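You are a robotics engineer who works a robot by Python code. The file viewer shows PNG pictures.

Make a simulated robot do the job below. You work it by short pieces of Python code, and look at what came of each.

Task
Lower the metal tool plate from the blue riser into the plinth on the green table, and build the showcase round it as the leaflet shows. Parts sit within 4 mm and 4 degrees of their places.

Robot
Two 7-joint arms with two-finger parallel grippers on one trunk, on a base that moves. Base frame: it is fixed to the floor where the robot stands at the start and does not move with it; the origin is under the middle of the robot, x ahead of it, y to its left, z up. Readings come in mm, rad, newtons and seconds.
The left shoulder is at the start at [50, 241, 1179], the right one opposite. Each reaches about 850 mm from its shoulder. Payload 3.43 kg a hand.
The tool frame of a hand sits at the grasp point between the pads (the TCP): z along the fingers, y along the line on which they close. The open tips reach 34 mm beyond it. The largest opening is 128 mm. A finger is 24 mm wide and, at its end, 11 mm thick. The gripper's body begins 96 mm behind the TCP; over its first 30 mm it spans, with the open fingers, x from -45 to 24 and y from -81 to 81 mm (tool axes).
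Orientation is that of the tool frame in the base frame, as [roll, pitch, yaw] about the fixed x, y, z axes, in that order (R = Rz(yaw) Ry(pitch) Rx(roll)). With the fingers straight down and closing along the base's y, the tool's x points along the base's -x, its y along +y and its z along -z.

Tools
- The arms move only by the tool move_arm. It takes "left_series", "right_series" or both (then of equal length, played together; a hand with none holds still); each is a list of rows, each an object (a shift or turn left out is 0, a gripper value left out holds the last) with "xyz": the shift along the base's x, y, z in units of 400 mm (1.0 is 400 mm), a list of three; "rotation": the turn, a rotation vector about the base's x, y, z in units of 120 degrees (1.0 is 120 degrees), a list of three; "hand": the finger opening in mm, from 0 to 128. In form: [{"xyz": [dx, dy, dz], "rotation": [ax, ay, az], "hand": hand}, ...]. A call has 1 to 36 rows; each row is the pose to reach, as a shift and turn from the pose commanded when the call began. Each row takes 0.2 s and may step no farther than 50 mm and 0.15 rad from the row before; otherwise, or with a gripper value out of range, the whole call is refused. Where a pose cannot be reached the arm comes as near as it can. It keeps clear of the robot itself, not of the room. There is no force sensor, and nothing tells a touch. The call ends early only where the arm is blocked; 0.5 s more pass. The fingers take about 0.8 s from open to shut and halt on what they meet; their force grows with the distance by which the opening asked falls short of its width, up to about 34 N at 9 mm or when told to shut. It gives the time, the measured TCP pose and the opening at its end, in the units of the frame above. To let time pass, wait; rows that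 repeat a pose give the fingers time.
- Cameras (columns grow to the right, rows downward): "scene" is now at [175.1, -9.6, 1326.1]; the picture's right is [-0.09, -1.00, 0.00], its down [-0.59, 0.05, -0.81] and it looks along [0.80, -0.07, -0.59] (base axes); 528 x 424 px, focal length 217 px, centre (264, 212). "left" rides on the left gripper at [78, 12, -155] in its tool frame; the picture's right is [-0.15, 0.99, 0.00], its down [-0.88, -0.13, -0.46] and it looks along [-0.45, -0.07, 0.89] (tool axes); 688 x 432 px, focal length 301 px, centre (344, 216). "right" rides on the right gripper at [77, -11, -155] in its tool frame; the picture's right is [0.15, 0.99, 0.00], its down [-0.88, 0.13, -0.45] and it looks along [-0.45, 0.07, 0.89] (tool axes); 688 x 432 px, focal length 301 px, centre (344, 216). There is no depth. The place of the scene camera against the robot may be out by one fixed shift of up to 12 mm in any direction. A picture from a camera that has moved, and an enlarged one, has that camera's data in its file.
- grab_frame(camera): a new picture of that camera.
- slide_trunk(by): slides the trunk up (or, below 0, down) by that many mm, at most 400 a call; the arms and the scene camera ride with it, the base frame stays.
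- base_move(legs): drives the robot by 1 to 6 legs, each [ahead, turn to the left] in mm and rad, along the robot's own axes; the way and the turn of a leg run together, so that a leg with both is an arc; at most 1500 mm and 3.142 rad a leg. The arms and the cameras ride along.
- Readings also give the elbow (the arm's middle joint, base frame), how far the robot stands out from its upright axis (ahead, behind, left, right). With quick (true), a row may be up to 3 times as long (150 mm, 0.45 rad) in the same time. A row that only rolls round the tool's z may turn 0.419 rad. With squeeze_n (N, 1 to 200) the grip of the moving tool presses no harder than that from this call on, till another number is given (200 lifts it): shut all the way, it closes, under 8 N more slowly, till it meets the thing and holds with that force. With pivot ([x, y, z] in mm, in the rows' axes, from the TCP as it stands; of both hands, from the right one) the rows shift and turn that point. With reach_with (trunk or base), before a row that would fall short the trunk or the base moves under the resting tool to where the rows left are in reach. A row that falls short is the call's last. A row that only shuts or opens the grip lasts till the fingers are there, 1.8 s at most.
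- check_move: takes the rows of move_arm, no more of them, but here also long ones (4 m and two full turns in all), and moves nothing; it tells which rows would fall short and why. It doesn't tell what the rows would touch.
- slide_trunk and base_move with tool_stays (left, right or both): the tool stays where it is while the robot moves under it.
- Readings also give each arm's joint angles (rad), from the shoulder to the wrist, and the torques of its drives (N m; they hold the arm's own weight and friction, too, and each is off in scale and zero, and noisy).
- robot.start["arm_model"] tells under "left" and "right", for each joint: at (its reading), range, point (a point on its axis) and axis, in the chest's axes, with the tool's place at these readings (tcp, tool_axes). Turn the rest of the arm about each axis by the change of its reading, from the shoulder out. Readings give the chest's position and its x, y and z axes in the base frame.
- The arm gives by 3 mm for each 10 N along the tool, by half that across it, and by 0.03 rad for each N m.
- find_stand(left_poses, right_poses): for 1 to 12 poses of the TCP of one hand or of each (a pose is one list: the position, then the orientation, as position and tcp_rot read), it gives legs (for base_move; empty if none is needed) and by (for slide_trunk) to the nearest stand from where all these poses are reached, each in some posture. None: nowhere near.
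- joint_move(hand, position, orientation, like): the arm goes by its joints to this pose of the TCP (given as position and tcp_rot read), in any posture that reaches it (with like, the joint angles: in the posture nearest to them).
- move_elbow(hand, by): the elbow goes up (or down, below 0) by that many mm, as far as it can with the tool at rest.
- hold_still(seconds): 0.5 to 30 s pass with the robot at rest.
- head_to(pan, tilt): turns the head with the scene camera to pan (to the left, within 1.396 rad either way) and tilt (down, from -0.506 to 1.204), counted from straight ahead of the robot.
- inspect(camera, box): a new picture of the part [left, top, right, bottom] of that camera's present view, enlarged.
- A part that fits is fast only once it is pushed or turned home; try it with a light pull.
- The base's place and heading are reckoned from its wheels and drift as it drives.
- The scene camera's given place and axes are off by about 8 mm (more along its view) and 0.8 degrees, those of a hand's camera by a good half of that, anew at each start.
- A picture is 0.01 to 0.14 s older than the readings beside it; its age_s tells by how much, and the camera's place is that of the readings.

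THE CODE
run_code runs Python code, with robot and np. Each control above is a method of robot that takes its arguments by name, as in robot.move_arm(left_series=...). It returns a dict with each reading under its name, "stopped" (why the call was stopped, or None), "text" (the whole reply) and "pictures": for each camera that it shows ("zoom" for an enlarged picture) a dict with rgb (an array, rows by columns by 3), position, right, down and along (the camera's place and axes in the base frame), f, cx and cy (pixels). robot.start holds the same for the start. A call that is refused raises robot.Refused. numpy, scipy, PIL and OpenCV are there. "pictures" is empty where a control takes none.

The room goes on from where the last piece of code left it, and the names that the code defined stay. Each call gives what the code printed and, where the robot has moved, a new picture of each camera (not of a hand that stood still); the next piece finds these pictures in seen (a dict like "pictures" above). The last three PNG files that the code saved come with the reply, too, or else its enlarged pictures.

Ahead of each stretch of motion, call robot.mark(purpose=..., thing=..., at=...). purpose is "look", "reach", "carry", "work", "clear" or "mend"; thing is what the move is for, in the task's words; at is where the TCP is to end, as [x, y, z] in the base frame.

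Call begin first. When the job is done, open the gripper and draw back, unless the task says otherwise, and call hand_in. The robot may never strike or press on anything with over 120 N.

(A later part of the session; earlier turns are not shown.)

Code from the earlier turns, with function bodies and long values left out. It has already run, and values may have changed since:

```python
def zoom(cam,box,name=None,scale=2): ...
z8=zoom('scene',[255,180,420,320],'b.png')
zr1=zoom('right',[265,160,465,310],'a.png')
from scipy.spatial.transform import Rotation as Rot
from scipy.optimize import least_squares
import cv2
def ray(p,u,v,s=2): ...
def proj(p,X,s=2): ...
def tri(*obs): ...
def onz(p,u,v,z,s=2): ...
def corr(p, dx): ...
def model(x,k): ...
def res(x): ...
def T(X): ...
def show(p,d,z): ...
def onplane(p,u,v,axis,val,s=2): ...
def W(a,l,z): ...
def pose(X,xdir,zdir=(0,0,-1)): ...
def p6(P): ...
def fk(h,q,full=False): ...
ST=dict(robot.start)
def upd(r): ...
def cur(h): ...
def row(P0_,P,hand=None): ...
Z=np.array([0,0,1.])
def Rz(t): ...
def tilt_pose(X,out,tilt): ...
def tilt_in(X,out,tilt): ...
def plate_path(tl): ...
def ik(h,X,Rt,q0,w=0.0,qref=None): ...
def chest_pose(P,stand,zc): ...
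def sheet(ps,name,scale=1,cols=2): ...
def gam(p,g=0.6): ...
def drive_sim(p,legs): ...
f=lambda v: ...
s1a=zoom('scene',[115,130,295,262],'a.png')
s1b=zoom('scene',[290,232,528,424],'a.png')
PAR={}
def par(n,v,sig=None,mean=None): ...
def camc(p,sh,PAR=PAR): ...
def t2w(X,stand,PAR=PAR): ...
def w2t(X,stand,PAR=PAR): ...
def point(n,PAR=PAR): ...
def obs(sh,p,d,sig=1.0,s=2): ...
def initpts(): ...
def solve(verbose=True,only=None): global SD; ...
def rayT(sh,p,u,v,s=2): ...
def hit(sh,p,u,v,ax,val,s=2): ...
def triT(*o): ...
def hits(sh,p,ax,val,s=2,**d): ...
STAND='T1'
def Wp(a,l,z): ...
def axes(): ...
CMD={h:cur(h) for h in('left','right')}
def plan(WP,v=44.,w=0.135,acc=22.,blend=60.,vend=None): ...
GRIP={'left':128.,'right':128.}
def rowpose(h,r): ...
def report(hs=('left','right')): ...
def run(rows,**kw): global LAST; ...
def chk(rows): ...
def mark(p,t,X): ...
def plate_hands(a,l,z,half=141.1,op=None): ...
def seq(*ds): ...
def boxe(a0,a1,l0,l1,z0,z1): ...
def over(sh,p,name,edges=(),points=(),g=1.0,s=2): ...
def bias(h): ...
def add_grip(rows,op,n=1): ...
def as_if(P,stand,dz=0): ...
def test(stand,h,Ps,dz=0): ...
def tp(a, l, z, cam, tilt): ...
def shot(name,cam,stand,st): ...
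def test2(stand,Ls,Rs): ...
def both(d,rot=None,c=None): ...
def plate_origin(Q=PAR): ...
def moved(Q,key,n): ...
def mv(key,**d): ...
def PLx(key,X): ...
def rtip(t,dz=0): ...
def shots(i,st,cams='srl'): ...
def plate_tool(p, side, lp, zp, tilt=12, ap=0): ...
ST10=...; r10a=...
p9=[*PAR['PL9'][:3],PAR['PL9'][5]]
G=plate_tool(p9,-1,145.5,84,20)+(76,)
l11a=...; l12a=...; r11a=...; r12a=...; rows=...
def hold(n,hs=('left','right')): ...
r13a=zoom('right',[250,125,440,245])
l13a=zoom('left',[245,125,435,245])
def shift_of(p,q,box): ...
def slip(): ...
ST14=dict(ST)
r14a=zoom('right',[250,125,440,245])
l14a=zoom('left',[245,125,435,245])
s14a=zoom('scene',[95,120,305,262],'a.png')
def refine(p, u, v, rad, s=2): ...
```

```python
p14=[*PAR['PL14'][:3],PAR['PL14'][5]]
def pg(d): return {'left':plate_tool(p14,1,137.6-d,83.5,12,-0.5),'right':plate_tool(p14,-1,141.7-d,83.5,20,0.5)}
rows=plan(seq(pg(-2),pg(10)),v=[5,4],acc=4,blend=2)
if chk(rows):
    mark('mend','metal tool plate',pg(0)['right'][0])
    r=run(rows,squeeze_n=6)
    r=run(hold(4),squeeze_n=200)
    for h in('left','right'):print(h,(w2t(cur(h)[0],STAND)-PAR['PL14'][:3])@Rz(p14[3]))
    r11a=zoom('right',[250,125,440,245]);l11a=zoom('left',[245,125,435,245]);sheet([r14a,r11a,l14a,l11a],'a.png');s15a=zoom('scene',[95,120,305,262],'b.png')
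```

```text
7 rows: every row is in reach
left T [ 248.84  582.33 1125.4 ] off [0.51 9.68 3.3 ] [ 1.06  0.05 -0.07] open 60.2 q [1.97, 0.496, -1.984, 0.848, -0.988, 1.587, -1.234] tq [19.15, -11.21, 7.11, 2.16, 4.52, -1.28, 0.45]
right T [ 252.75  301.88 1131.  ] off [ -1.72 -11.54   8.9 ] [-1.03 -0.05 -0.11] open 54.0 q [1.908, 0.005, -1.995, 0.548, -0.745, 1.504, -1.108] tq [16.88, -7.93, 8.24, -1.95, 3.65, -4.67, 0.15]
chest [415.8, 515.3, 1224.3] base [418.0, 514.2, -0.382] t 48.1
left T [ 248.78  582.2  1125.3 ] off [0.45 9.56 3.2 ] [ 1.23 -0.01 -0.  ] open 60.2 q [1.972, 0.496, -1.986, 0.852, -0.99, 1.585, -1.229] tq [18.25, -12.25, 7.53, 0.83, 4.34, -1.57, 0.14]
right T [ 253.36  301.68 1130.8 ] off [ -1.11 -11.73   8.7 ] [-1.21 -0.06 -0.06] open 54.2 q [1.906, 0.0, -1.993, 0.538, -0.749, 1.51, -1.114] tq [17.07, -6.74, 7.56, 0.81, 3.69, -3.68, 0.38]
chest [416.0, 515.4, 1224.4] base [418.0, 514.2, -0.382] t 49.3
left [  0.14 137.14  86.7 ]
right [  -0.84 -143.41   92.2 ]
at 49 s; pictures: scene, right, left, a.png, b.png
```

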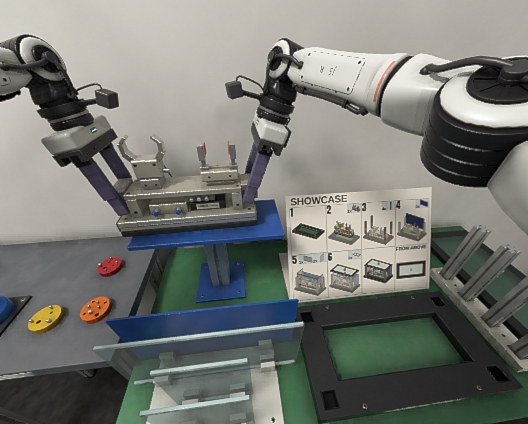

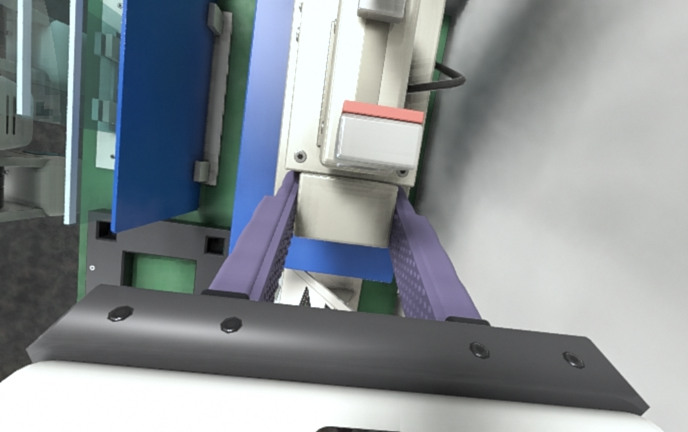

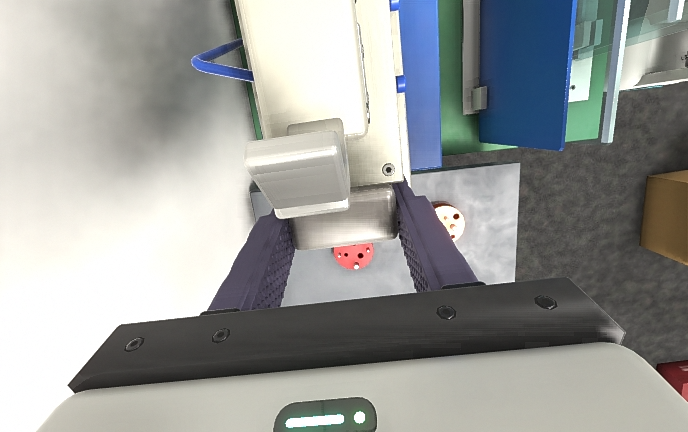

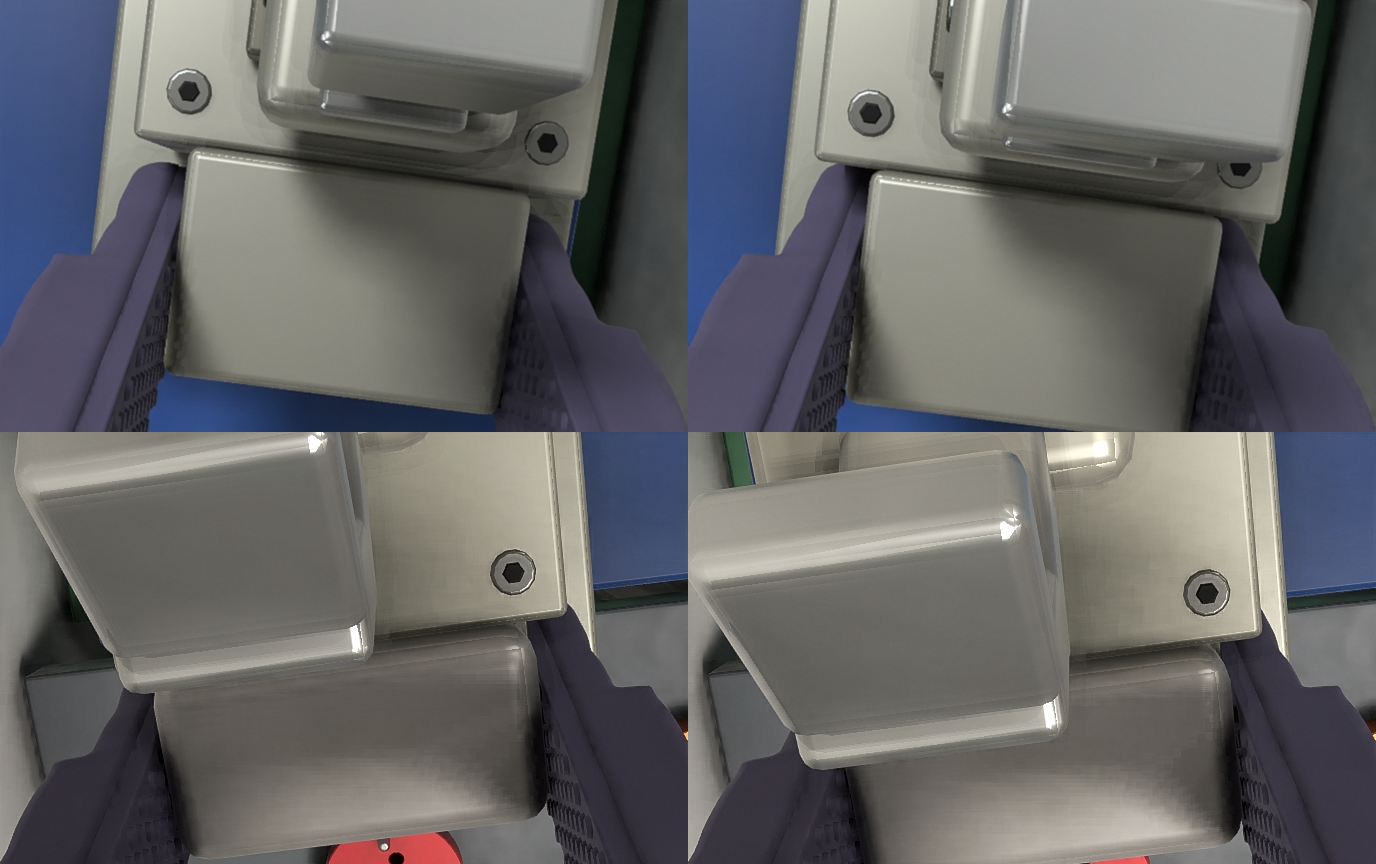

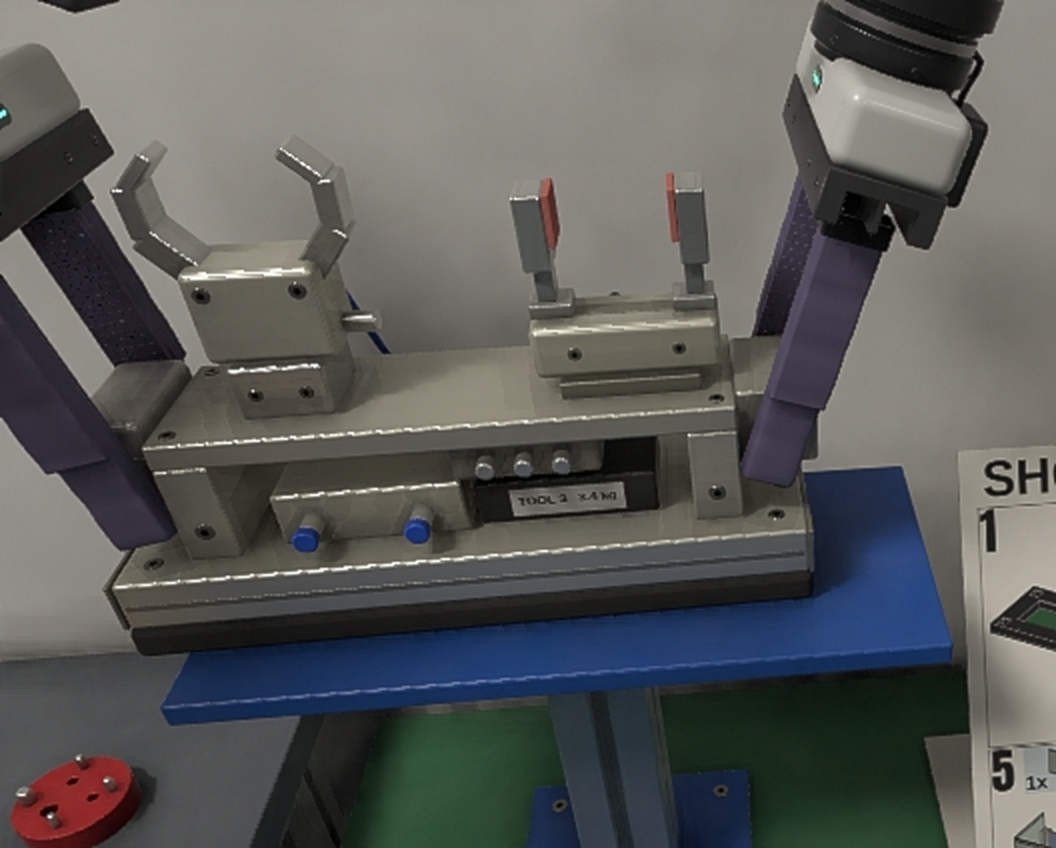

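```python
def ref_slip():
    global RS_,LS_
    RS_=zoom('right',[250,125,440,245]);LS_=zoom('left',[245,125,435,245])
RS_,LS_=r11a,l11a
def slip():
    a=zoom('right',[250,125,440,245]);b=zoom('left',[245,125,435,245])
    print('slip px right screw',shift_of(RS_,a,(152,83,214,145)),'jaw',shift_of(RS_,a,(295,80,360,135)),'| left screw',shift_of(LS_,b,(488,130,550,192)),'jaw',shift_of(LS_,b,(330,255,392,317)))
    sheet([RS_,a,LS_,b],'a.png');return a,b
up={'left':(CMD['left'][0]+Z*33,CMD['left'][1]),'right':(CMD['right'][0]+Z*32,CMD['right'][1])}
rows=plan(seq(up),v=4,acc=1.5)
if chk(rows):
    mark('carry','metal tool plate',Wp(0,-145,890))
    r=run(rows);ST16=dict(ST);r16a,l16a=slip();s16a=zoom('scene',[95,110,305,262],'b.png')
```

```text
9 rows: every row is in reach
left T [ 252.68  583.49 1144.5 ] off [  4.35  10.84 -10.6 ] [0.93 0.45 0.08] open 59.6 q [1.991, 0.471, -1.97, 0.794, -0.984, 1.639, -1.246] tq [35.05, -11.76, 10.74, -0.59, 4.91, -1.01, 0.35]
right T [ 258.6   303.38 1150.1 ] off [  4.13 -10.03  -4.  ] [-1.67  0.33 -0.09] open 54.2 q [1.915, -0.058, -1.979, 0.408, -0.752, 1.597, -1.141] tq [27.75, -5.98, 10.12, -2.8, 5.44, -2.79, 0.3]
chest [420.4, 514.1, 1224.6] base [418.0, 514.2, -0.382] t 51.7
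slip px right screw [-0.04  0.17  1.  ] jaw [-0.62  1.68  0.98] | left screw [0.   0.58 0.95] jaw [0.79 3.34 0.97]
at 52 s; pictures: scene, right, left, a.png, b.png
```

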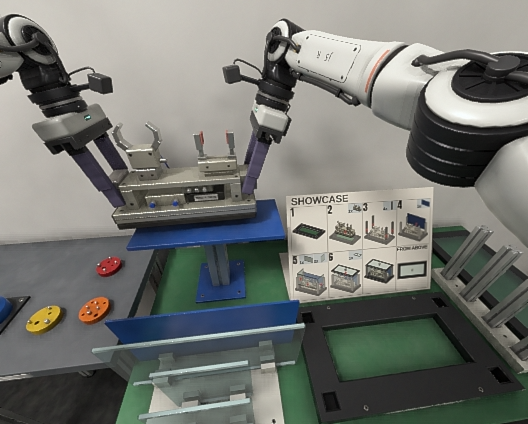

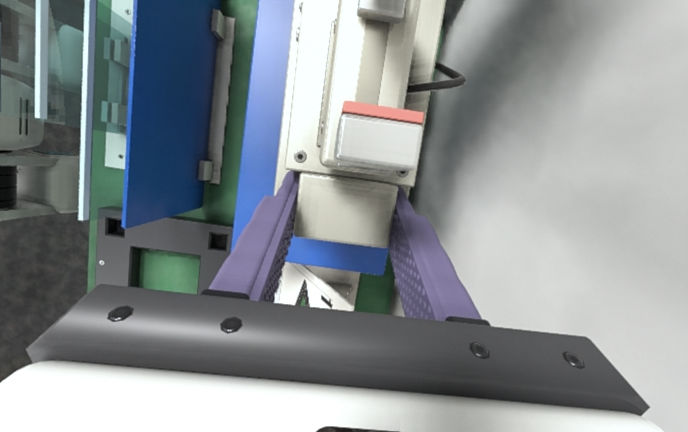

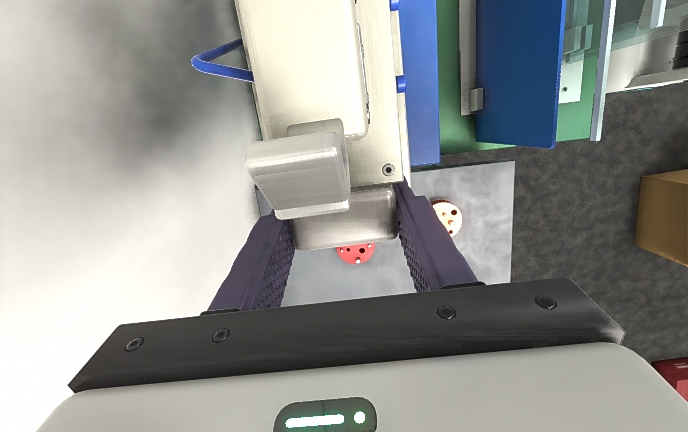

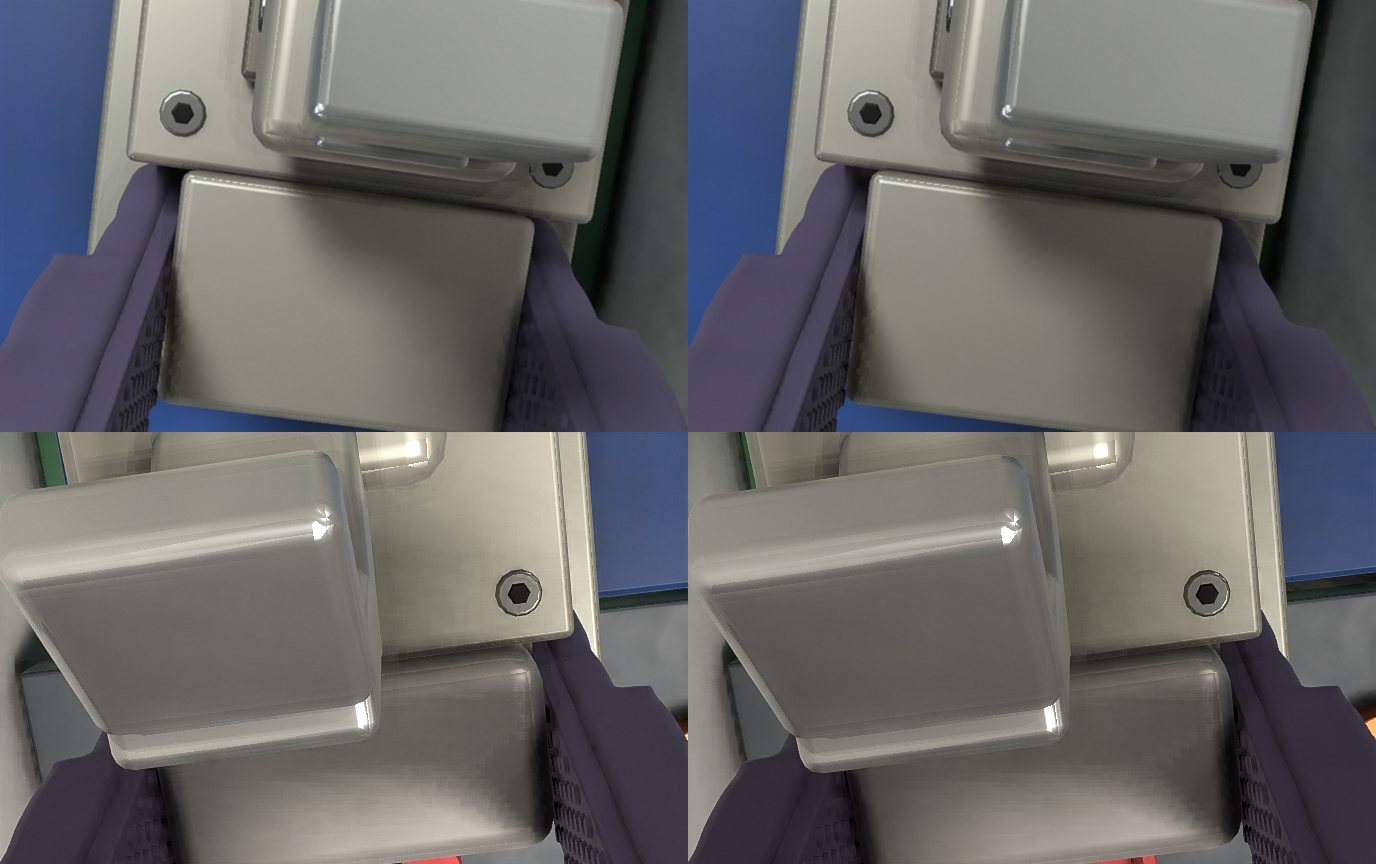

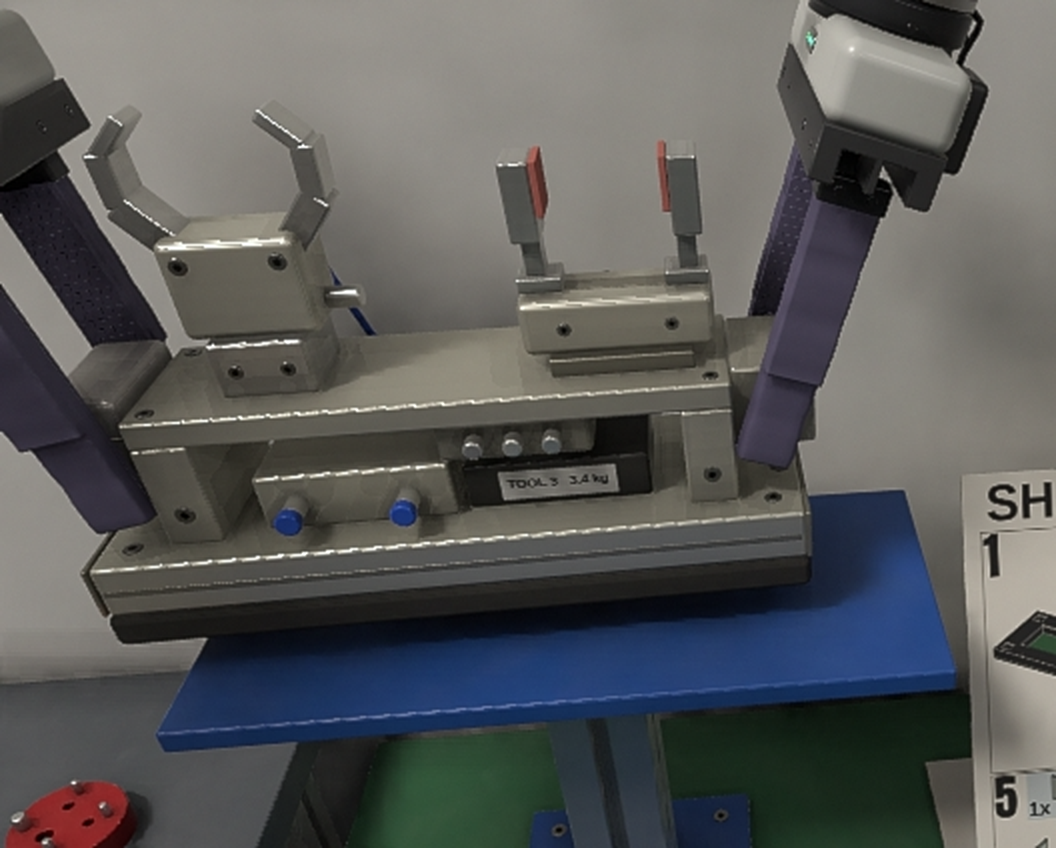

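```python
def body():
    return np.array(ST['chest position']),ST['robot x, y, heading']
def ride(fn,**kw):
    b0=list(ST['robot x, y, heading']);z0=ST['chest position'][2]
    r=upd(fn(**kw));b1=ST['robot x, y, heading'];R=Rz(b1[2]-b0[2]);dz=(ST['chest position'][2]-z0) if 'by' in kw else 0
    for h in CMD: CMD[h]=(R@(CMD[h][0]-[b0[0],b0[1],0])+[b1[0],b1[1],dz],R@CMD[h][1])
    if r['stopped']:print('STOPPED',r['stopped'])
    report();return r
shots(16,ST16,'srl')
par('PL16',PAR['PL14']+[4,1,19,0,0,0],[100,100,100,1,1,1])
obs('s16',s16a,{**mv('PL16',pdFR=(710,375),ppR=(712,474),psFR=(773,497),pdFL=(144,414),ppL=(184,515),psFL=(132,549)),**dict(rbBR=(720,816),rbBL=(558,831))})
obs('r16',r16a,mv('PL16',pdFR=refine(r16a,366,228,17)),2);obs('l16',l16a,mv('PL16',pdFL=refine(l16a,1038,324,17)),2)
solve(False);print(PAR['PL16'],Rot.from_rotvec(PAR['PL16'][3:]).as_euler('ZXY',degrees=True),SD['PL16'])
b=ST['robot x, y, heading'];pw=t2w(PAR['PL16'][:3],'T1');offs=Rz(-b[2])@(pw-[b[0],b[1],0]);dyaw=PAR['T1'][2]+PAR['PL16'][5]-b[2];print(offs,np.degrees(dyaw))
hT=PAR['T1'][2]-dyaw;tgB=Wp(0,0,0)-Rz(hT)@offs*[1,1,0];print(w2t(tgB,'T1'))
mark('carry','metal tool plate',Wp(0,-143,892))
r=ride(robot.base_move,legs=[[-50.,0.]]);slip();
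```

```text
[ 255.82  445.72 1057.69   -0.      0.01    0.03] [ 1.46 -0.27  0.45] [1.41 0.79 0.82 0.   0.01 0.  ]
[ 611.05  121.14 1057.69] 2.2725416038828388
[-615.37  -96.81    0.  ]
left T [ 201.59  584.05 1145.6 ] off [ 4.56 10.87 -9.5 ] [0.87 0.45 0.07] open 59.6 q [1.991, 0.473, -1.97, 0.794, -0.984, 1.639, -1.244] tq [34.51, -10.86, 11.02, 0.0, 4.9, -1.2, 0.47]
right T [ 208.4   303.01 1151.7 ] off [  4.98 -10.95  -2.4 ] [-1.67  0.33 -0.09] open 54.2 q [1.916, -0.058, -1.979, 0.41, -0.752, 1.597, -1.141] tq [26.89, -5.71, 10.15, -2.13, 5.48, -2.99, 0.29]
chest [372.6, 532.7, 1223.4] base [370.3, 532.5, -0.381] t 52.9
slip px right screw [-0.02  0.18  1.  ] jaw [-0.56  1.69  0.97] | left screw [-0.01  0.55  0.95] jaw [0.83 3.43 0.98]
at 53 s; pictures: scene, right, left, a.png
```

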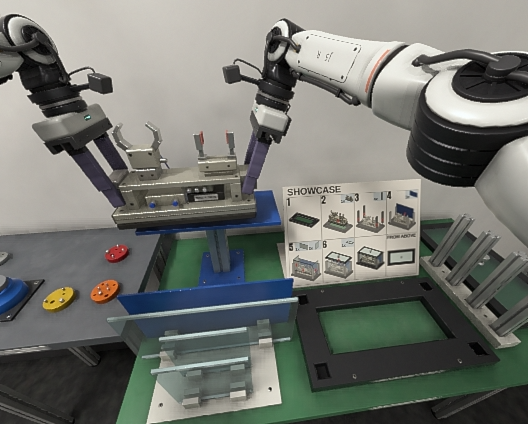

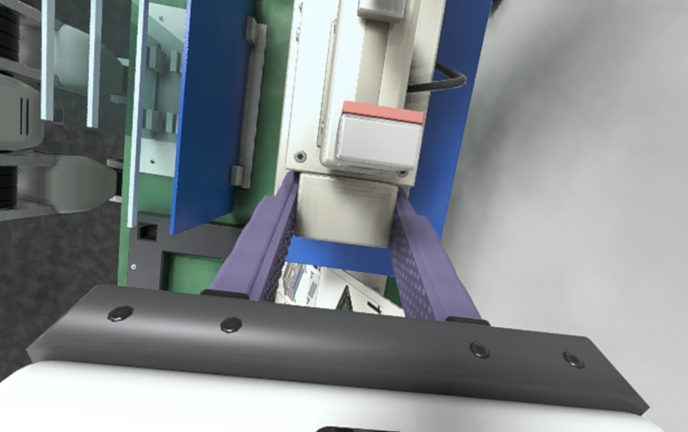

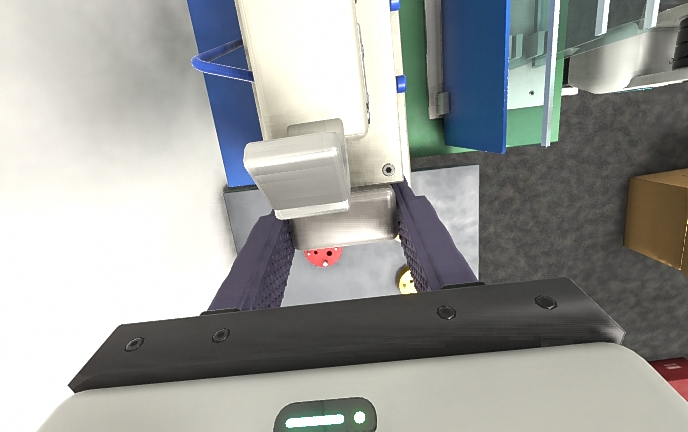

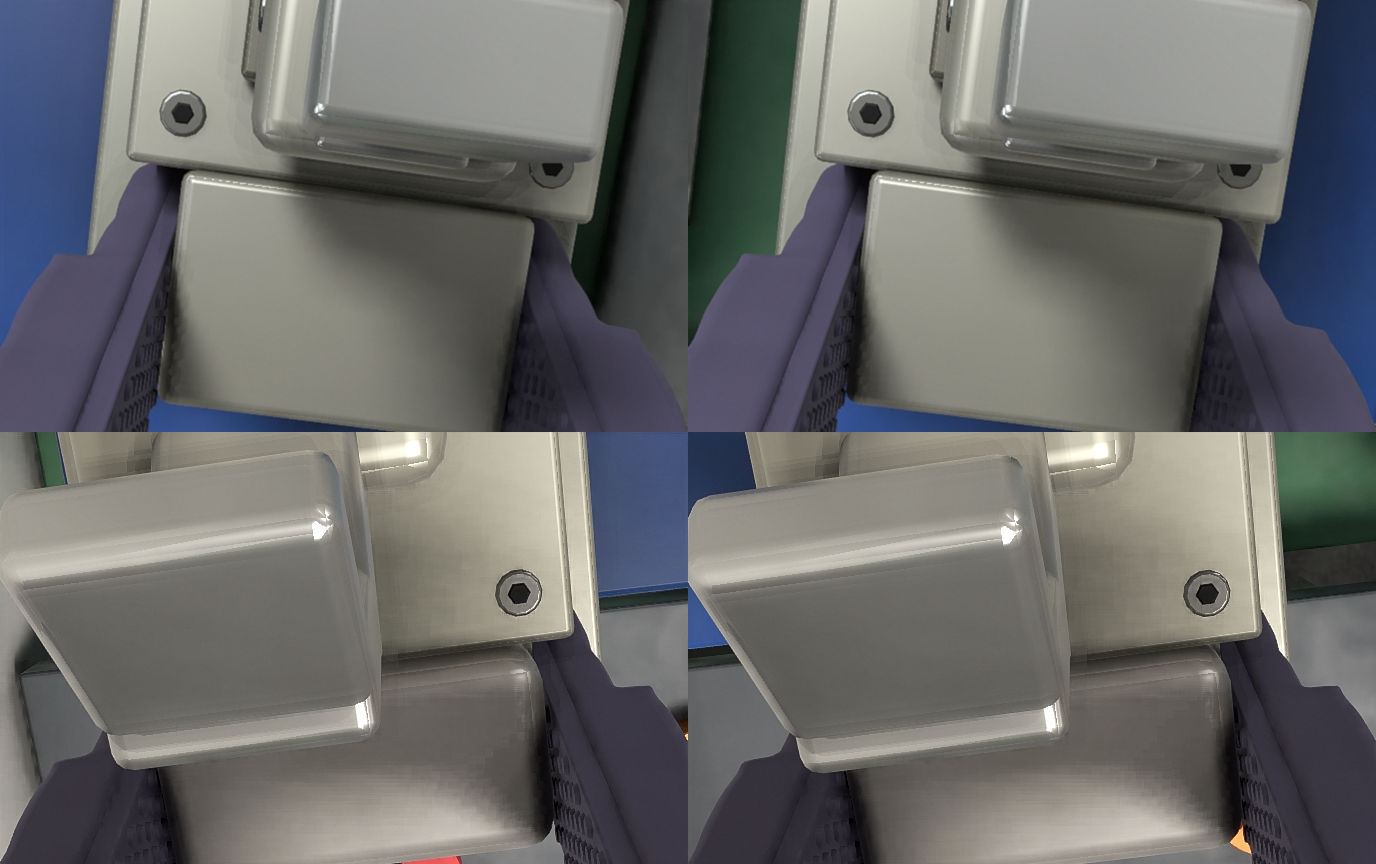

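```python
b=ST['robot x, y, heading']
def legs_of(v): return [[-100.,float(v[0])],[float(v[1]),0.],[-100.,float(hT-b[2]-v[0])]]
v=least_squares(lambda v:drive_sim(b,legs_of(v))[:2]-tgB[:2],[1.3,-300]).x;legs=legs_of(v);print(legs)
mark('carry','metal tool plate',Wp(0,-143,892))
r=ride(robot.base_move,legs=legs);ST17=dict(ST);r17a,l17a=slip();
```

```text
[[-100.0, 1.3854701474106714], [-321.60945772184994, 0.0], [-100.0, -1.4119118452256112]]
left T [   1.5   117.94 1144.  ] off [ 10.79  10.47 -11.1 ] [0.72 0.35 0.14] open 59.6 q [1.991, 0.476, -1.969, 0.801, -0.984, 1.635, -1.239] tq [34.93, -11.47, 11.17, -0.4, 5.01, -1.04, 0.41]
right T [  -5.66 -161.63 1149.5 ] off [ 9.95 -9.88 -4.6 ] [-1.65  0.4   0.19] open 54.2 q [1.913, -0.063, -1.977, 0.4, -0.756, 1.602, -1.147] tq [26.82, -6.5, 9.93, -2.67, 5.47, -2.78, 0.43]
chest [17.3, 201.6, 1225.0] base [10.8, 204.0, -0.43] t 62.0
slip px right screw [-0.02  0.03  0.97] jaw [-0.4   1.18  0.88] | left screw [0.23 0.76 0.84] jaw [ -38.46 -186.47    0.69]
at 62 s; pictures: scene, right, left, a.png
```

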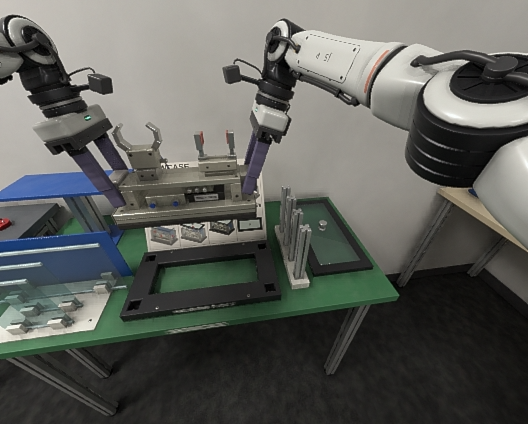

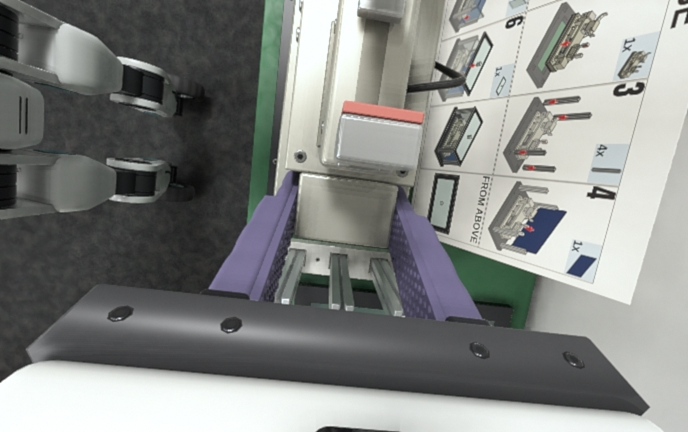

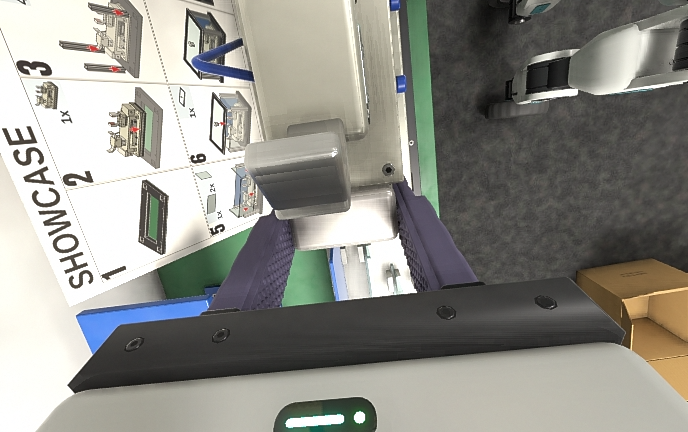

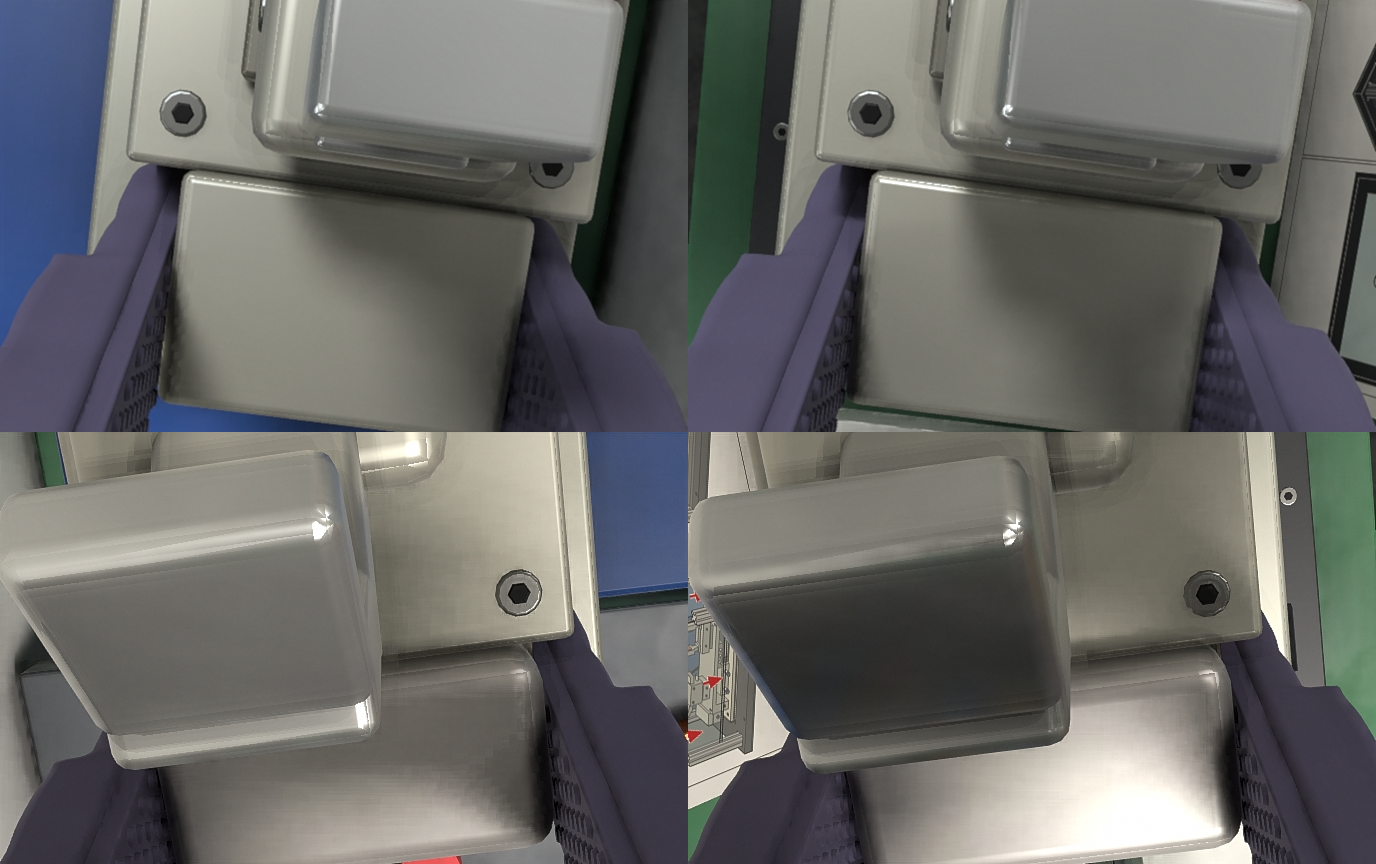

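```python
STAND='T2';par('T2',PAR['T1'],[100,100,1]);shots(17,ST17)
s17a=zoom('scene',[112,190,292,330]);s17b=zoom('scene',[255,175,385,300]);r17b=zoom('right',[255,215,415,315]);s17c=zoom('scene',[95,110,305,262])
over('s17',s17a,'a.png',[],[],g=.8);over('s17',s17b,'b.png',[],[]);over('r17',r17b,'c.png',[],[]);
print(refine(r17a,186,262,7),refine(l17a,1201,127,7),refine(r17a,366,228,17),refine(l17a,1038,324,17))
```

```text
(np.float64(188.05250501002), np.float64(264.11102204408814)) (np.float64(1200.6943985334133), np.float64(128.21137759557715)) (np.float64(365.45983573328596), np.float64(227.8772331221227)) (np.float64(1038.5566126013723), np.float64(324.44692243709704))
at 62 s; pictures: a.png, b.png, c.png
```

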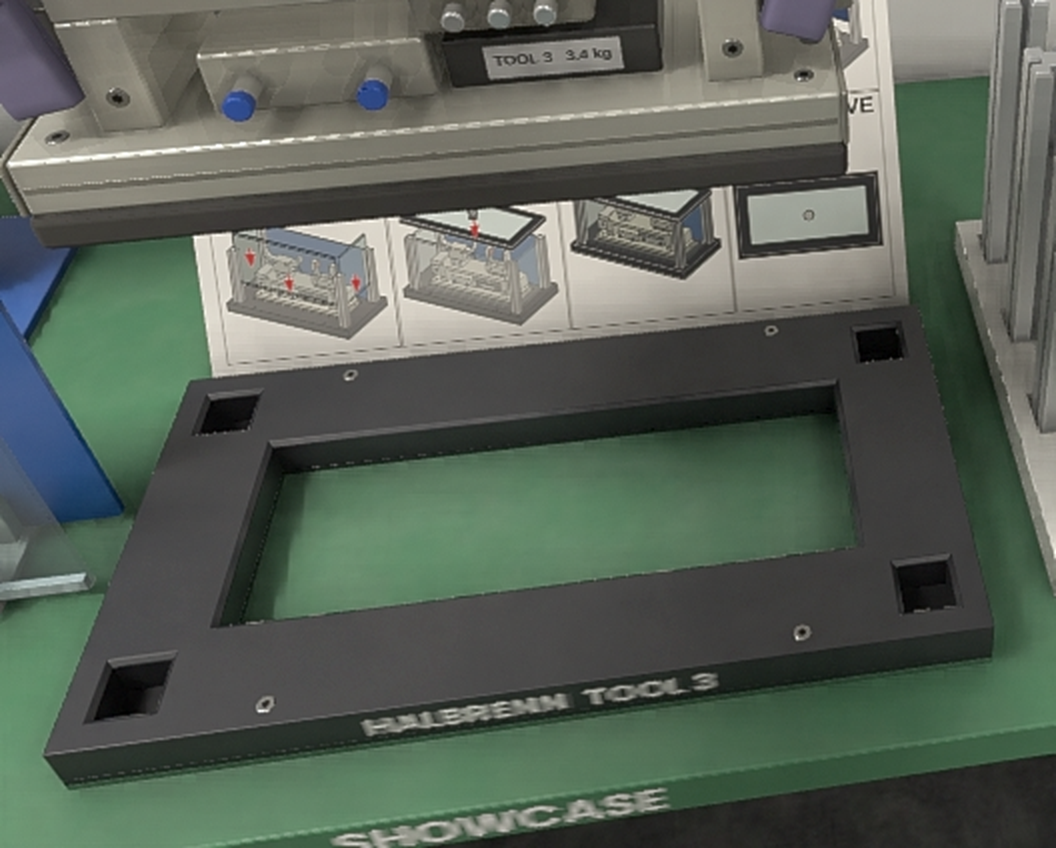

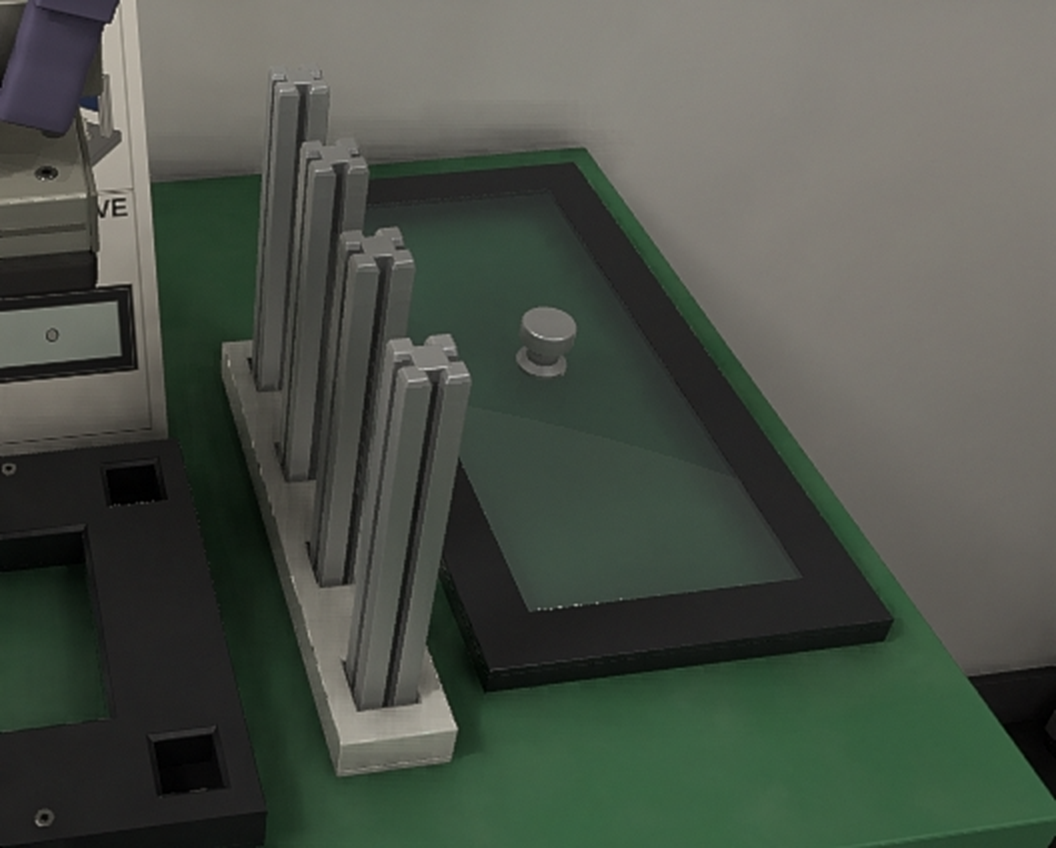

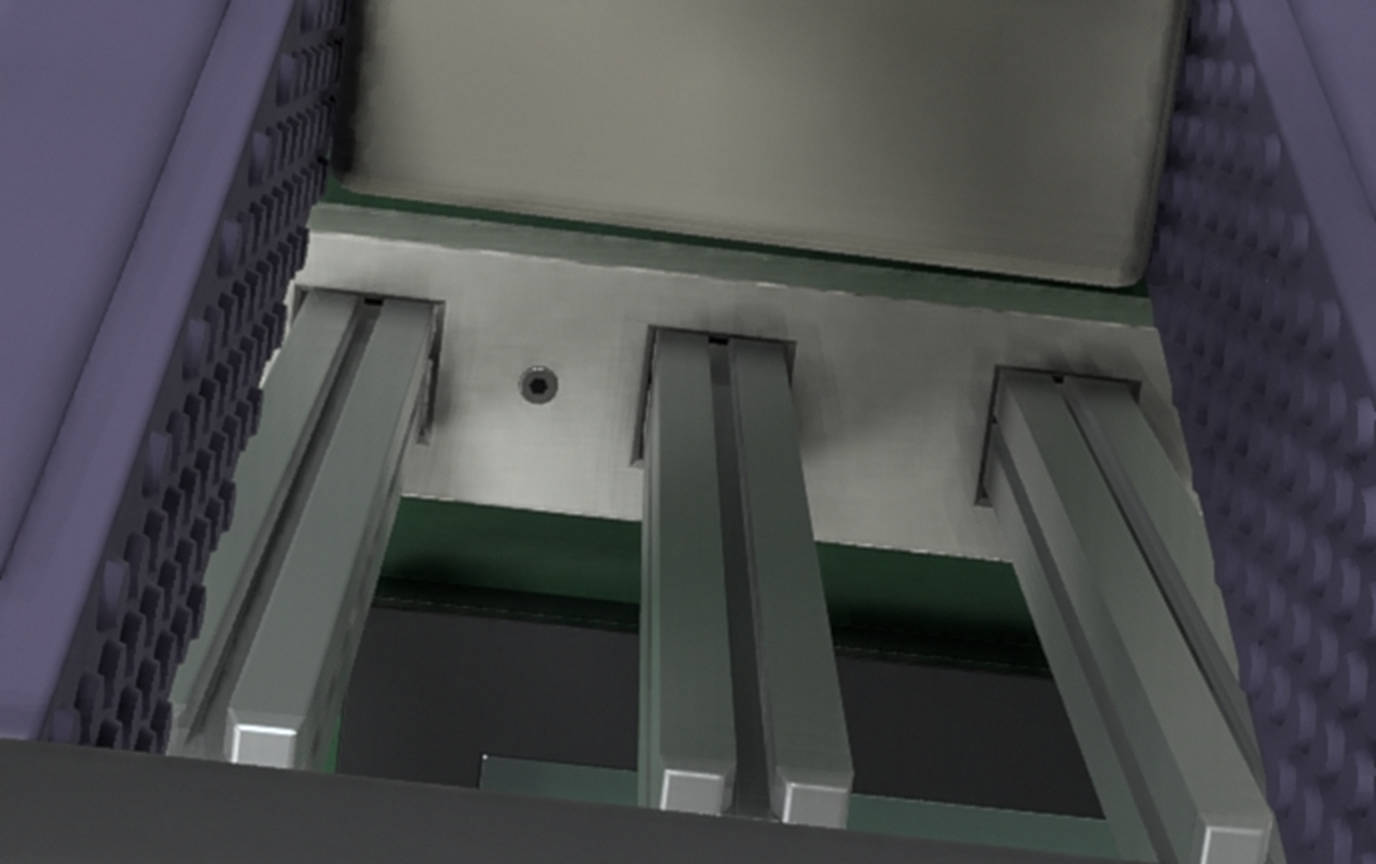

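```python
par('PL17',[0,0,1057,0,0,0],[100,100,100,1,1,1])
obs('s17',s17a,{**mv('PL17',ppR=(731.5,48),psFR=(803,74.5),ppL=(118,97),psFL=(57,137)),**dict(sFL=(264.5,704),sFR=(801.5,632.5),sBL=(350,375),sBR=(771,330))})
obs('r17',r17a,{**mv('PL17',pdFR=(365.5,227.9)),'sFR':(187.5,263.5)},1.5);obs('l17',l17a,{**mv('PL17',pdFL=(1038.6,324.4)),'sFL':(1200.7,128.2)},1.5)
obs('r17',r17b,dict(hF=(538,385)))
obs('s17',s17b,dict(t1=(430,358),t2=(378,246),t3=(335,152),knob=(548,323)),1.5);obs('s0',z8,dict(t1=(482,364),t2=(488,239),t3=(493,140),knob=(744,392)),1.5);obs('r0',zr1,dict(t1=(69,325)),1.5);obs('s1',s1b,dict(t3=(984,69)),2)
solve();print(Rot.from_rotvec(PAR['PL17'][3:]).as_euler('ZXY',degrees=True))
for k in('t1','t2','t3','knob','hF','hB'):print(k,point(k),SD['P_'+k])
report()
```

```text
cost 102.3 n 408
scene [-0.36  1.71 -2.51 -0.18  0.41  0.37] [3.13 3.13 3.86 0.06 0.06 0.06]
right [ 0.75 -3.26  0.77 -0.22  0.16  0.03] [0.26 0.32 0.71 0.06 0.05 0.06]
left [-1.57 -0.81 -6.97 -0.    0.15 -0.28] [0.29 0.33 0.75 0.06 0.06 0.07]
shift [-3.02  0.84 -1.16] [3.61 3.15 3.42]
fing [11.76  0.87 34.59] [0.13 0.23 0.49]
plinth [ 99.95 119.98 829.88] [0.16 0.18 0.89]
T0 [626.74  60.72 -21.62] [0.83 0.75 0.09]
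T1 [631.18  74.73 -21.06] [0.59 0.65 0.06]
PL4 [ 145.38  387.87 1035.72   -0.07   -0.17    0.82] [0.6  0.69 0.75 0.   0.   0.  ]
PL6 [ 144.92  387.62 1038.64   -0.     -0.      0.83] [0.63 0.73 0.76 0.   0.01 0.  ]
PL7 [ 144.53  387.52 1038.62   -0.      0.      0.83] [0.59 0.7  0.77 0.   0.   0.  ]
PL9 [ 246.76  444.83 1038.49    0.      0.      0.02] [0.69 0.73 0.45 0.   0.   0.  ]
PL14 [ 251.41  445.19 1038.61    0.     -0.      0.02] [0.76 0.85 0.46 0.   0.   0.  ]
PL16 [ 255.9   445.83 1057.66   -0.01    0.01    0.03] [1.4  0.77 0.82 0.   0.01 0.  ]
T2 [621.45  60.86 -22.01] [0.66 0.65 0.11]
PL17 [   1.7    -3.48 1056.88   -0.01   -0.     -0.01] [1.61 0.44 0.79 0.   0.02 0.  ]
[-0.61 -0.64 -0.23]
t1 [ -50.27 -275.1  1013.26] [1.33 0.54 1.65]
t2 [  18.76 -274.64 1014.46] [3.65 0.97 2.89]
t3 [  91.33 -274.92 1012.79] [0.92 0.69 1.04]
knob [ 157.52 -428.69  841.97] [7.59 3.31 6.68]
hF [ -14.77 -275.07  823.32] [0.31 0.8  1.34]
hB [ 124.68 -274.6   824.06] [1.44 2.79 3.41]
left T [   3.34  134.6  1144.  ] off [ 10.61  10.64 -11.1 ] [0.72 0.36 0.14] open 59.6 q [1.991, 0.476, -1.969, 0.801, -0.984, 1.635, -1.239] tq [34.93, -11.47, 11.17, -0.4, 5.01, -1.04, 0.41]
right T [   0.76 -145.05 1149.5 ] off [10.11 -9.71 -4.6 ] [-1.66  0.38  0.19] open 54.2 q [1.913, -0.063, -1.977, 0.4, -0.756, 1.602, -1.147] tq [26.82, -6.5, 9.93, -2.67, 5.47, -2.78, 0.43]
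chest [17.3, 201.6, 1225.0] base [10.8, 204.0, -0.43] t 62.0
at 62 s; pictures: none, as the robot has not moved
```

```python
A_,L_=axes()
mark('carry','metal tool plate',Wp(0,-143,892))
r=ride(robot.slide_trunk,by=-208);ST18=dict(ST);r18a,l18a=slip();
s18a=zoom('scene',[95,110,305,280],'b.png')
```

```text
left T [  1.39 135.43 936.7 ] off [  8.75  11.51 -11.2 ] [0.77 0.36 0.03] open 59.6 q [1.991, 0.475, -1.972, 0.799, -0.983, 1.635, -1.243] tq [34.24, -10.97, 10.89, -0.05, 4.95, -1.18, 0.53]
right T [  -1.61 -146.65  942.3 ] off [  7.83 -11.28  -4.6 ] [-1.66  0.38  0.19] open 54.2 q [1.915, -0.059, -1.977, 0.408, -0.754, 1.597, -1.141] tq [26.41, -5.57, 10.03, -2.34, 5.53, -2.88, 0.39]
chest [15.3, 201.2, 1017.8] base [10.7, 204.0, -0.43] t 65.1
slip px right screw [-0.04  0.1   0.97] jaw [-0.35  0.91  0.9 ] | left screw [0.18 0.8  0.86] jaw [ -39.06 -184.73    0.79]
at 65 s; pictures: scene, right, left, a.png, b.png
```

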